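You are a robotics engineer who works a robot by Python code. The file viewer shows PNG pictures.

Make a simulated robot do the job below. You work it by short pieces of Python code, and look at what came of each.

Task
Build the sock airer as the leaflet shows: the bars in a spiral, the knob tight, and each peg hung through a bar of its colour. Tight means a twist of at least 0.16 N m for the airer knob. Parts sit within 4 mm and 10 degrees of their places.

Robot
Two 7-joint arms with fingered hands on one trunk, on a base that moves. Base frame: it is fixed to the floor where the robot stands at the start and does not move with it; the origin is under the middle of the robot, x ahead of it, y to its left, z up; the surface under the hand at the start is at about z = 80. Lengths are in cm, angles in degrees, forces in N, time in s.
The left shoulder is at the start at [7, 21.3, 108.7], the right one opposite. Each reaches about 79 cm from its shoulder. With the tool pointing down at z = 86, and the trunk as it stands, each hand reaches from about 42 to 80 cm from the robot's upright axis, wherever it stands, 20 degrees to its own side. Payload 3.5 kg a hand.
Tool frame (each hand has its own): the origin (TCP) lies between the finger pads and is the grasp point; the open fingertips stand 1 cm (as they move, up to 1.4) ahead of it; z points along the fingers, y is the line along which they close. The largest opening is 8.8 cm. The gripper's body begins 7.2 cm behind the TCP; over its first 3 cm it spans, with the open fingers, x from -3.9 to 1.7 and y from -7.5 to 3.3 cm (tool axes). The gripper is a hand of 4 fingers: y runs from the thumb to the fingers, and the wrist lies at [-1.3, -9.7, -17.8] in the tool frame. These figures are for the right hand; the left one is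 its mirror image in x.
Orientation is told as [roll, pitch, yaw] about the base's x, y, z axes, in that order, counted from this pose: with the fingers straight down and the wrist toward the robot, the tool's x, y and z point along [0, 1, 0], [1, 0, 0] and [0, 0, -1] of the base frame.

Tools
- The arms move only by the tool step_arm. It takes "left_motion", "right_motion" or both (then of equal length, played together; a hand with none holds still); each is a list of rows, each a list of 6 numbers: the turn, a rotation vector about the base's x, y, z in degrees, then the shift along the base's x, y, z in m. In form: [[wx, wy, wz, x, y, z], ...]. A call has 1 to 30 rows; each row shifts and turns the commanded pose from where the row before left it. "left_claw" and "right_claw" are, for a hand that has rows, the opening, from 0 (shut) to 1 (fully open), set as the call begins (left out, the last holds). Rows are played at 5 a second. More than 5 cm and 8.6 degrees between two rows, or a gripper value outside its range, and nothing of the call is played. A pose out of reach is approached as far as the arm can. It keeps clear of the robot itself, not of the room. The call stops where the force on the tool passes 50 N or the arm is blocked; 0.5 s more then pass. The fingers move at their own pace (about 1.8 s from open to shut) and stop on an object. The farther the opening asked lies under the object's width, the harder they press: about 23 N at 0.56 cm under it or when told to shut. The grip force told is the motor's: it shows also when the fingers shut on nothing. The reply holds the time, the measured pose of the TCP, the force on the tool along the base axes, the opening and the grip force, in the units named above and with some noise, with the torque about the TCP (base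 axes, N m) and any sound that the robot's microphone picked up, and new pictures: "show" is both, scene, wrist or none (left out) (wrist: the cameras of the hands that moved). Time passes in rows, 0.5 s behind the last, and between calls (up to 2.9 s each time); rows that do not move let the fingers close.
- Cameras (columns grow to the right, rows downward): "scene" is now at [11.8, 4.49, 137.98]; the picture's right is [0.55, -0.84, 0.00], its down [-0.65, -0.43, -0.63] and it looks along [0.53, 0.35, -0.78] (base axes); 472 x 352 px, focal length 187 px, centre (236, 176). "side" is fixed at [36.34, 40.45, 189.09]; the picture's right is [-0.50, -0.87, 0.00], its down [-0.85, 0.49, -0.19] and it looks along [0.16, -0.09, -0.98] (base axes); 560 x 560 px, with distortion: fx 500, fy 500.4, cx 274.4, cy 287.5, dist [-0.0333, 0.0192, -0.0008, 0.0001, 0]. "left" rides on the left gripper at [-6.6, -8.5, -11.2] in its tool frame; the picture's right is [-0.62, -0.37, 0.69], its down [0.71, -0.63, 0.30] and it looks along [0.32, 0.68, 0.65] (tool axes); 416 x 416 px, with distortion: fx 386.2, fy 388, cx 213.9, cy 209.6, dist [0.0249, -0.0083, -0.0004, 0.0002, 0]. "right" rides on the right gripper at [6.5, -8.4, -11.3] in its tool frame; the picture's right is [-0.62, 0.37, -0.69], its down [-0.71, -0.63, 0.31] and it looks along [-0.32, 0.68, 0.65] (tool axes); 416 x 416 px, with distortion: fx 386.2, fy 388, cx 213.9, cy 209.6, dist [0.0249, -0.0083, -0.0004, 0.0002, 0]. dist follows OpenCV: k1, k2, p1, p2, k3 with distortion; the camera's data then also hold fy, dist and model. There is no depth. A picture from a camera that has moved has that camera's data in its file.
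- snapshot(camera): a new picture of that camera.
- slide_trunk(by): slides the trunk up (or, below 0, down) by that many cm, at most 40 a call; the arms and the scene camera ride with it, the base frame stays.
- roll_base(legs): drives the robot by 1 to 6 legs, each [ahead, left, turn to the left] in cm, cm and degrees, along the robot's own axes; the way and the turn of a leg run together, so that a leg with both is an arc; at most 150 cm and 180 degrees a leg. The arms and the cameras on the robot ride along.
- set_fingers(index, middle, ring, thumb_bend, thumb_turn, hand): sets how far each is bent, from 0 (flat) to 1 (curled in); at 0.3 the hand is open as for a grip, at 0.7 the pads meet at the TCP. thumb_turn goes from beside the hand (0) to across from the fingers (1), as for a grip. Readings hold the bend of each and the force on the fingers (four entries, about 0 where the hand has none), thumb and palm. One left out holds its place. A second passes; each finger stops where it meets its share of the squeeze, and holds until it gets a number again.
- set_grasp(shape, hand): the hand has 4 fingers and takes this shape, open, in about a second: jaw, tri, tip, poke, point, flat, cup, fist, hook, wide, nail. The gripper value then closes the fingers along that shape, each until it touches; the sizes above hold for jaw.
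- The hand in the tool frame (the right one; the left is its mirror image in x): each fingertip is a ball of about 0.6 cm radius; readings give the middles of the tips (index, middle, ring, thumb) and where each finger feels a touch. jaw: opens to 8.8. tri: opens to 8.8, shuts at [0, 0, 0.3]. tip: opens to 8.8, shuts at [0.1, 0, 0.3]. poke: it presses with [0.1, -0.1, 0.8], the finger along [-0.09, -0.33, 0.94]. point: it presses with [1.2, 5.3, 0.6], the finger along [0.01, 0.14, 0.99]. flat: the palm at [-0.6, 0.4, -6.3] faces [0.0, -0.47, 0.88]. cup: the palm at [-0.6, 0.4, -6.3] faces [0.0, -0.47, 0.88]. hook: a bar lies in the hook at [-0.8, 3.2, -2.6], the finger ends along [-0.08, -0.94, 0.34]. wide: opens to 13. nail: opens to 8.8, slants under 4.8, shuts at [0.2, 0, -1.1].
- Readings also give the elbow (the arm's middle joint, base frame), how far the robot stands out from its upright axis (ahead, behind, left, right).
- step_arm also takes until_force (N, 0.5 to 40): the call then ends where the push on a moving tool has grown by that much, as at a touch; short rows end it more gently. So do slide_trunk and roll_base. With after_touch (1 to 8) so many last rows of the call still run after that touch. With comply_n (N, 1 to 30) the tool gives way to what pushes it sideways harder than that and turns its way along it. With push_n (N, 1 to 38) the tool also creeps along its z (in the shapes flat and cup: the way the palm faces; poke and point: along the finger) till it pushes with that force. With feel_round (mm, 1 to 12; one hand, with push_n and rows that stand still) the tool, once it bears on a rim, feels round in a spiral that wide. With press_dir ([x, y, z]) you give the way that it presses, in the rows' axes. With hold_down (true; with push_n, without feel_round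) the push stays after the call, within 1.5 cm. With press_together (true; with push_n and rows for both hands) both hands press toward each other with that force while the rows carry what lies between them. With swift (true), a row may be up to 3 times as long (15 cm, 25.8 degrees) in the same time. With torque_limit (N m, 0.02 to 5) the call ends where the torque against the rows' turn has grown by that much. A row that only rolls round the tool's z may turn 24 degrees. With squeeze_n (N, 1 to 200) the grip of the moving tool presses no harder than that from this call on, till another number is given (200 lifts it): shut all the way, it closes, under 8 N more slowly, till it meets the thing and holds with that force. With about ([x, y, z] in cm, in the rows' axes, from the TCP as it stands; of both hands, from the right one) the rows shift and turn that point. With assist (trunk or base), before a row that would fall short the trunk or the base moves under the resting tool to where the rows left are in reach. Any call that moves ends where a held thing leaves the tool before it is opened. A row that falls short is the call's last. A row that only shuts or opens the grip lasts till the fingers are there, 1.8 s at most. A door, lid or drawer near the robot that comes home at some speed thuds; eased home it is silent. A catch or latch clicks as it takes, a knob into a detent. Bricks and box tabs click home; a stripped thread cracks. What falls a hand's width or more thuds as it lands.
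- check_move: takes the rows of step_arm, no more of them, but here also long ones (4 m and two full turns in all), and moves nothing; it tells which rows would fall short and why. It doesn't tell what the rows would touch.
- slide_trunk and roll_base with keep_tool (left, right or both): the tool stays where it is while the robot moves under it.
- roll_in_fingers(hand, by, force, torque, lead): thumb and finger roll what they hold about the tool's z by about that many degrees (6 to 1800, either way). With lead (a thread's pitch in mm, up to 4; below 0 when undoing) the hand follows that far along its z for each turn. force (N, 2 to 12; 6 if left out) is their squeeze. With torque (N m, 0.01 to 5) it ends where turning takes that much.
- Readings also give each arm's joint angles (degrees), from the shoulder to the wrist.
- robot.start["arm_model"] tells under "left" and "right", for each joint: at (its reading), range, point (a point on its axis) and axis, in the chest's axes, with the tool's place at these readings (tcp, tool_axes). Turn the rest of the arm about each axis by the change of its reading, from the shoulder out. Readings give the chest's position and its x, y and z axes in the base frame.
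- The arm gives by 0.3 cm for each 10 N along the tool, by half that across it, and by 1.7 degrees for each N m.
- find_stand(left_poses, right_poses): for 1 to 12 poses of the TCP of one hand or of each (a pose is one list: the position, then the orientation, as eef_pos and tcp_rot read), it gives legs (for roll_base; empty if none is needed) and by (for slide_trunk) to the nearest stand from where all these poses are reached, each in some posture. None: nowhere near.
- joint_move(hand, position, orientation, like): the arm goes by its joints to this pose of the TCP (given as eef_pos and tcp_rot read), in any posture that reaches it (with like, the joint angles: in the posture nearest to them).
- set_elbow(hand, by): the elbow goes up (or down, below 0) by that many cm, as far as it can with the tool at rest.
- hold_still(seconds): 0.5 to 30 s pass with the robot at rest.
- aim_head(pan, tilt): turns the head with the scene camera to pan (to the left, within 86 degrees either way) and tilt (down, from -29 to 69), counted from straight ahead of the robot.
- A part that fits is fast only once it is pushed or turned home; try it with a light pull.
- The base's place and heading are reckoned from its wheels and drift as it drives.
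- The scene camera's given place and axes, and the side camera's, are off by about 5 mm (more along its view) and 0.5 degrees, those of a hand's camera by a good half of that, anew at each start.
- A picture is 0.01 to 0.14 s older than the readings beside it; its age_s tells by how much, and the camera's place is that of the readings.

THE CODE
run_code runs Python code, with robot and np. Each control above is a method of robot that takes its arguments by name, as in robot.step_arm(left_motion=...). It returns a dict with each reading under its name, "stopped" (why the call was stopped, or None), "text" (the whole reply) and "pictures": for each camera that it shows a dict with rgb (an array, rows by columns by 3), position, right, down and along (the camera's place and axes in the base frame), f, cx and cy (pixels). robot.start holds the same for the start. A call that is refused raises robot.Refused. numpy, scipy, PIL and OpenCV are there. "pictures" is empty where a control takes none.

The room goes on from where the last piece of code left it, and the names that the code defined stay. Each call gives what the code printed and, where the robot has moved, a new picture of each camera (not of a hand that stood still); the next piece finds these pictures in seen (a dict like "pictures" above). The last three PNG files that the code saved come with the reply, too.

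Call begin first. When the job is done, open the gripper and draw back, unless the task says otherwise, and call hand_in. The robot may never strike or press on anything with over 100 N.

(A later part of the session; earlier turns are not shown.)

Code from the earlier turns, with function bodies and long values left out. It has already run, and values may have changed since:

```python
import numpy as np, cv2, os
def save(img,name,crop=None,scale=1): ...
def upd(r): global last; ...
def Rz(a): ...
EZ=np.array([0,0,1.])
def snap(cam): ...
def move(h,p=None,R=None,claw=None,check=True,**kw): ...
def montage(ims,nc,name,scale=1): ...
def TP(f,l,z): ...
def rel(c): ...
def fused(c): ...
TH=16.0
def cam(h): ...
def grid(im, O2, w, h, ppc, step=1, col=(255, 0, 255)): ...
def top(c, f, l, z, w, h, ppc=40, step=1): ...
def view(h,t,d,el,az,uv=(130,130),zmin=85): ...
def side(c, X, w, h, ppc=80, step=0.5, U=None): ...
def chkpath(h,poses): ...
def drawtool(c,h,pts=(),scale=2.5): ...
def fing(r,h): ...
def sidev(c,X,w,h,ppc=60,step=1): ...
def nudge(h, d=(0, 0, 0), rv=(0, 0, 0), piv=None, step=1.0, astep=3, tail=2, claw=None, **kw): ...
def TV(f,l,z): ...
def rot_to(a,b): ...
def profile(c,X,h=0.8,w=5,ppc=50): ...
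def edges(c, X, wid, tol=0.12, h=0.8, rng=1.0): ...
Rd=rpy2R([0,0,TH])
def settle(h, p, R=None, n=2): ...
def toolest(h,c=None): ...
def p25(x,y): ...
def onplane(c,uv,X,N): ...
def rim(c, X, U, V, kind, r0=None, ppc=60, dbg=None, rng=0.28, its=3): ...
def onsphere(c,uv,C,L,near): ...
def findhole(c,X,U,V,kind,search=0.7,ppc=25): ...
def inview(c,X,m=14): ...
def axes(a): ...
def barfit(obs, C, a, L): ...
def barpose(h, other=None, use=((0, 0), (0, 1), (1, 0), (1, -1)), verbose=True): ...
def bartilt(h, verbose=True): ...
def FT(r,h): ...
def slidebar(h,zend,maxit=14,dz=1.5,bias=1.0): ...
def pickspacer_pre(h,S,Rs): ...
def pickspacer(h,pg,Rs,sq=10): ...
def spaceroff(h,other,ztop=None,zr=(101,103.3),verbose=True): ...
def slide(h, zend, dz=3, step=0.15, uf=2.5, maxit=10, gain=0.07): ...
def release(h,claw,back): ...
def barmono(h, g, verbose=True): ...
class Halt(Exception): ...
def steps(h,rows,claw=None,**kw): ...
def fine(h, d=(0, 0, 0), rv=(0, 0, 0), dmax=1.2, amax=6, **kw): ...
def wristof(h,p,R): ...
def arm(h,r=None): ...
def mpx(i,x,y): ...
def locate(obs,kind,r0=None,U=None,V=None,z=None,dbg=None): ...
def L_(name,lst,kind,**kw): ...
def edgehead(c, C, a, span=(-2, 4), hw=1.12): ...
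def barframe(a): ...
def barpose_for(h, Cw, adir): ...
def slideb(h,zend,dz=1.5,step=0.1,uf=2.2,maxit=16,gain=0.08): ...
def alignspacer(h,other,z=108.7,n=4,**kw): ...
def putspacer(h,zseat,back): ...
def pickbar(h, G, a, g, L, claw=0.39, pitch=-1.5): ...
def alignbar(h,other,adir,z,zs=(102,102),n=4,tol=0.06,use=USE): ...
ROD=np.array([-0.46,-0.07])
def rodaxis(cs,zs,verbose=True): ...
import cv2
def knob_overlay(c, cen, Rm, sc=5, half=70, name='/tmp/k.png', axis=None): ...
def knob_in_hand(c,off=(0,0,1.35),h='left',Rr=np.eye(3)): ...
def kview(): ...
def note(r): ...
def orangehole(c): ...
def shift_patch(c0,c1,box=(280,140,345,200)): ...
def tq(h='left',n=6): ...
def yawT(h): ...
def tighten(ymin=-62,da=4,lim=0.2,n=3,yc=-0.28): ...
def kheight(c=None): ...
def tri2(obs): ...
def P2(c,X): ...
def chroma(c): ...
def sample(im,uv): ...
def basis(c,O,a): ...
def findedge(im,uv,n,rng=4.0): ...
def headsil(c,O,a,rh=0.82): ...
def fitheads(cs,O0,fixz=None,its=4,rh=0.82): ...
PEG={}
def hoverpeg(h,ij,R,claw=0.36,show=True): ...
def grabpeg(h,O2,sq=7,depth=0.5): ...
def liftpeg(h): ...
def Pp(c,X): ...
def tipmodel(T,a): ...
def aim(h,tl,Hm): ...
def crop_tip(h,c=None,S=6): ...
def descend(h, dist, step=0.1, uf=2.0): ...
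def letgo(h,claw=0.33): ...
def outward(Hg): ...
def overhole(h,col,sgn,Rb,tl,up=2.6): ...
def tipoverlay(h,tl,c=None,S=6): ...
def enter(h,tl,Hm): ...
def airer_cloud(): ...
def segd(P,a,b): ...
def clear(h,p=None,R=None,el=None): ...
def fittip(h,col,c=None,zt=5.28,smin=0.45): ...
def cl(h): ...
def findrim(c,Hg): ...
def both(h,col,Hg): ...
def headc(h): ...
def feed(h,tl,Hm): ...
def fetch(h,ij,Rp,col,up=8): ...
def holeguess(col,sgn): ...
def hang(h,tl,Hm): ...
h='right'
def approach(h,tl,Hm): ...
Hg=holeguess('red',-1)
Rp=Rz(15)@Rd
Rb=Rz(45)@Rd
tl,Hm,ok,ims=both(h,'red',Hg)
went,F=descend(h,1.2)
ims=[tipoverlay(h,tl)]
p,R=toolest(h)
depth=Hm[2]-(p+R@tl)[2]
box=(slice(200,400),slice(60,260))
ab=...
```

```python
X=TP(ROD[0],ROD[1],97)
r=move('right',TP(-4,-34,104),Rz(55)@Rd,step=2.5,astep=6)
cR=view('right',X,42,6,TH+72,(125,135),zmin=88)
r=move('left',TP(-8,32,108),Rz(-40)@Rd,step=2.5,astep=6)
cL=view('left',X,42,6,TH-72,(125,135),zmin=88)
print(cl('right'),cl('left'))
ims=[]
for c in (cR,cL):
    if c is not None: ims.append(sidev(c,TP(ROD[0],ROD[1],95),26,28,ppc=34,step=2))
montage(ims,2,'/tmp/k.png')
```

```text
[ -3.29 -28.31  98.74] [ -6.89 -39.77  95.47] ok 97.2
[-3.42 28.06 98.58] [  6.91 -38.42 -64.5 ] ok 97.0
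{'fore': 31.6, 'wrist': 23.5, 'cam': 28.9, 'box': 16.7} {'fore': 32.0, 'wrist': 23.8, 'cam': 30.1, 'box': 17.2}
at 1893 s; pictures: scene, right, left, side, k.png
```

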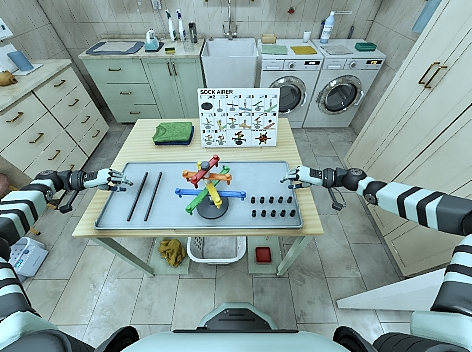

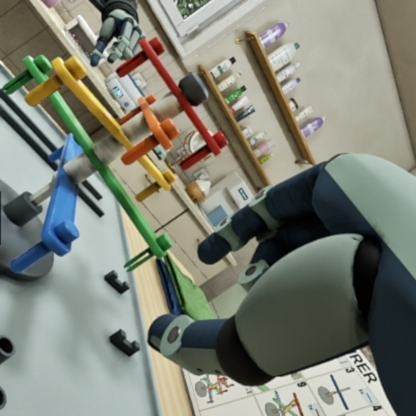

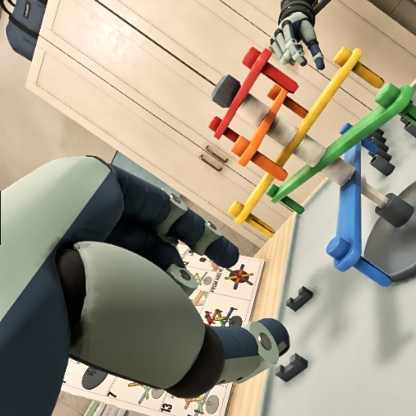

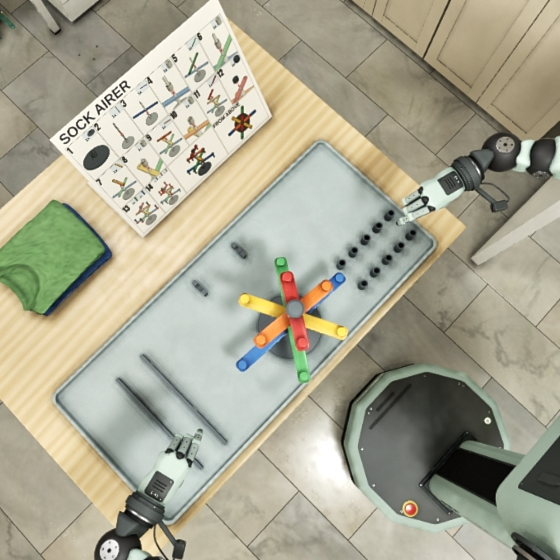

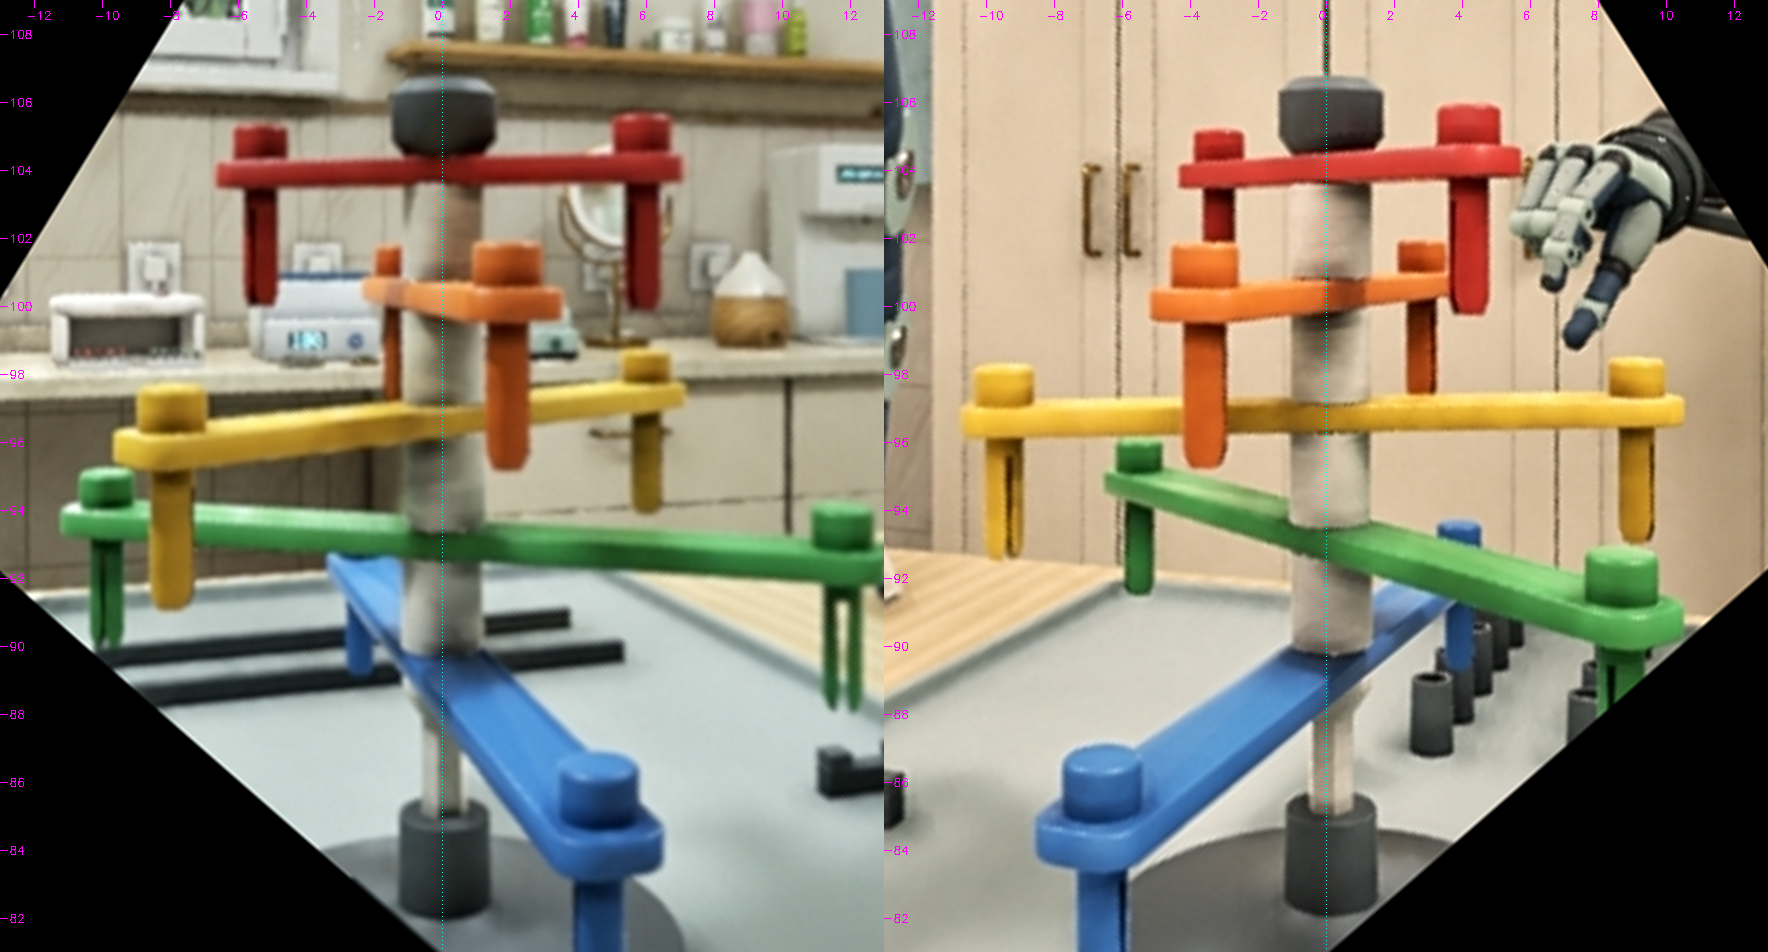

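```python
r=move('right',TP(-14,-32,110),Rz(35)@Rd,step=2.5,astep=6,claw=1.0)
r=move('left',TP(-14,28,110),Rz(-25)@Rd,step=2.5,astep=6,claw=1.0)
r=robot.hold_still(seconds=3); upd(r)
print(cl('right'),cl('left'),note(r),r['left_finger_gap'],r['right_finger_gap'])
cd=snap('side'); save(cd['rgb'],'/tmp/k.png',(140,70,450,420),3)
```

```text
{'fore': 39.8, 'wrist': 32.2, 'cam': 37.2, 'box': 23.7} {'fore': 35.6, 'wrist': 28.9, 'cam': 31.7, 'box': 21.4} [] 8.23 8.06
at 1903 s; pictures: scene, right, left, side, k.png
```

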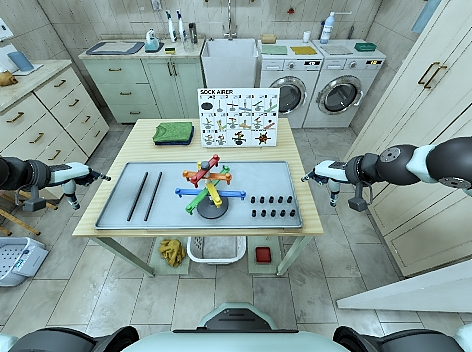

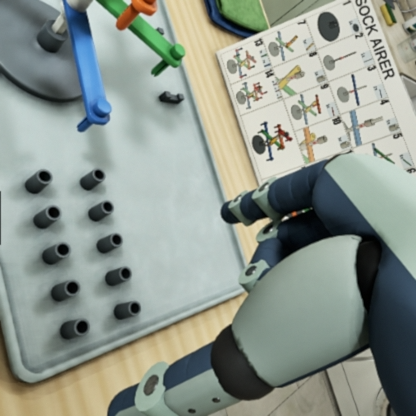

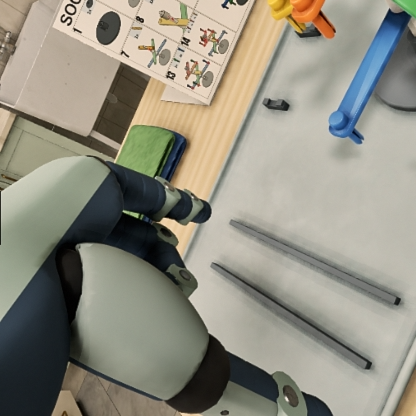

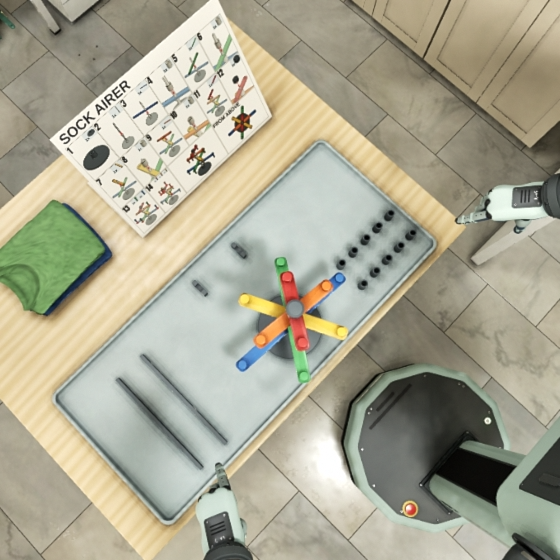

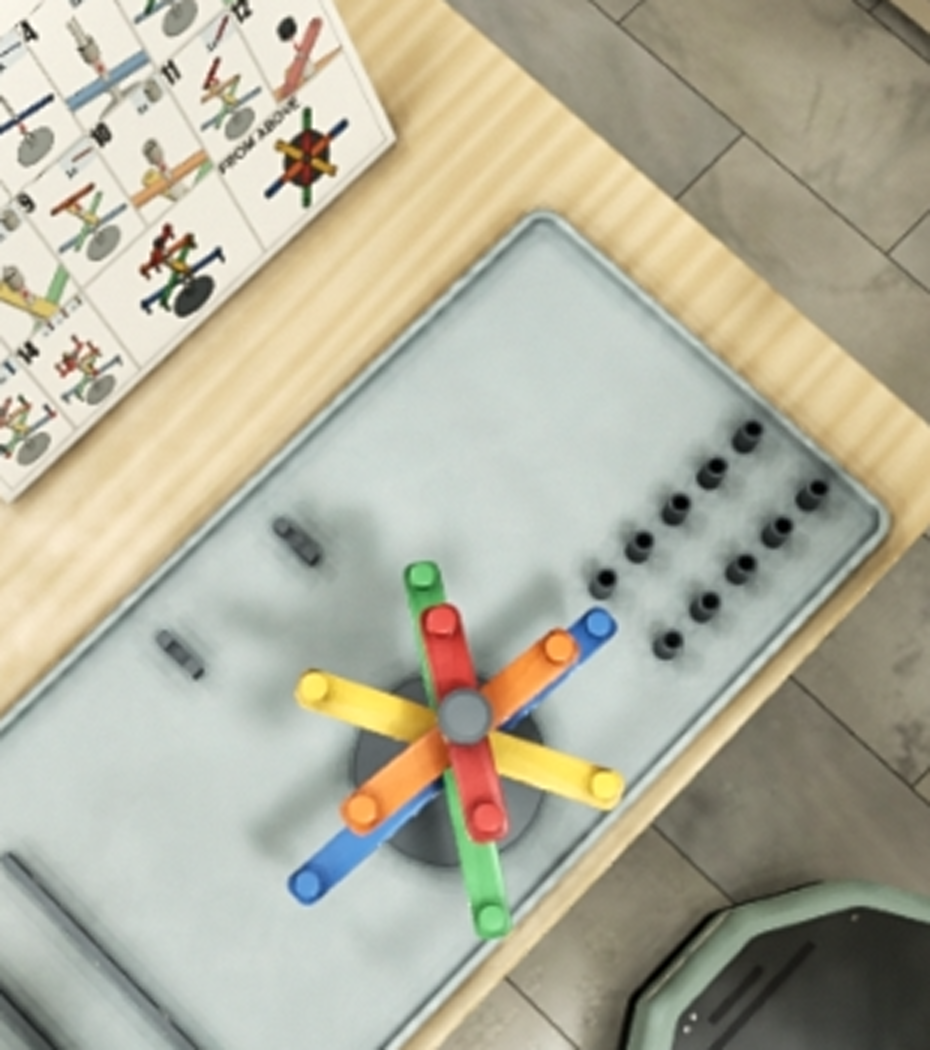

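Request:
hand_in()

```text
Handed in.
```

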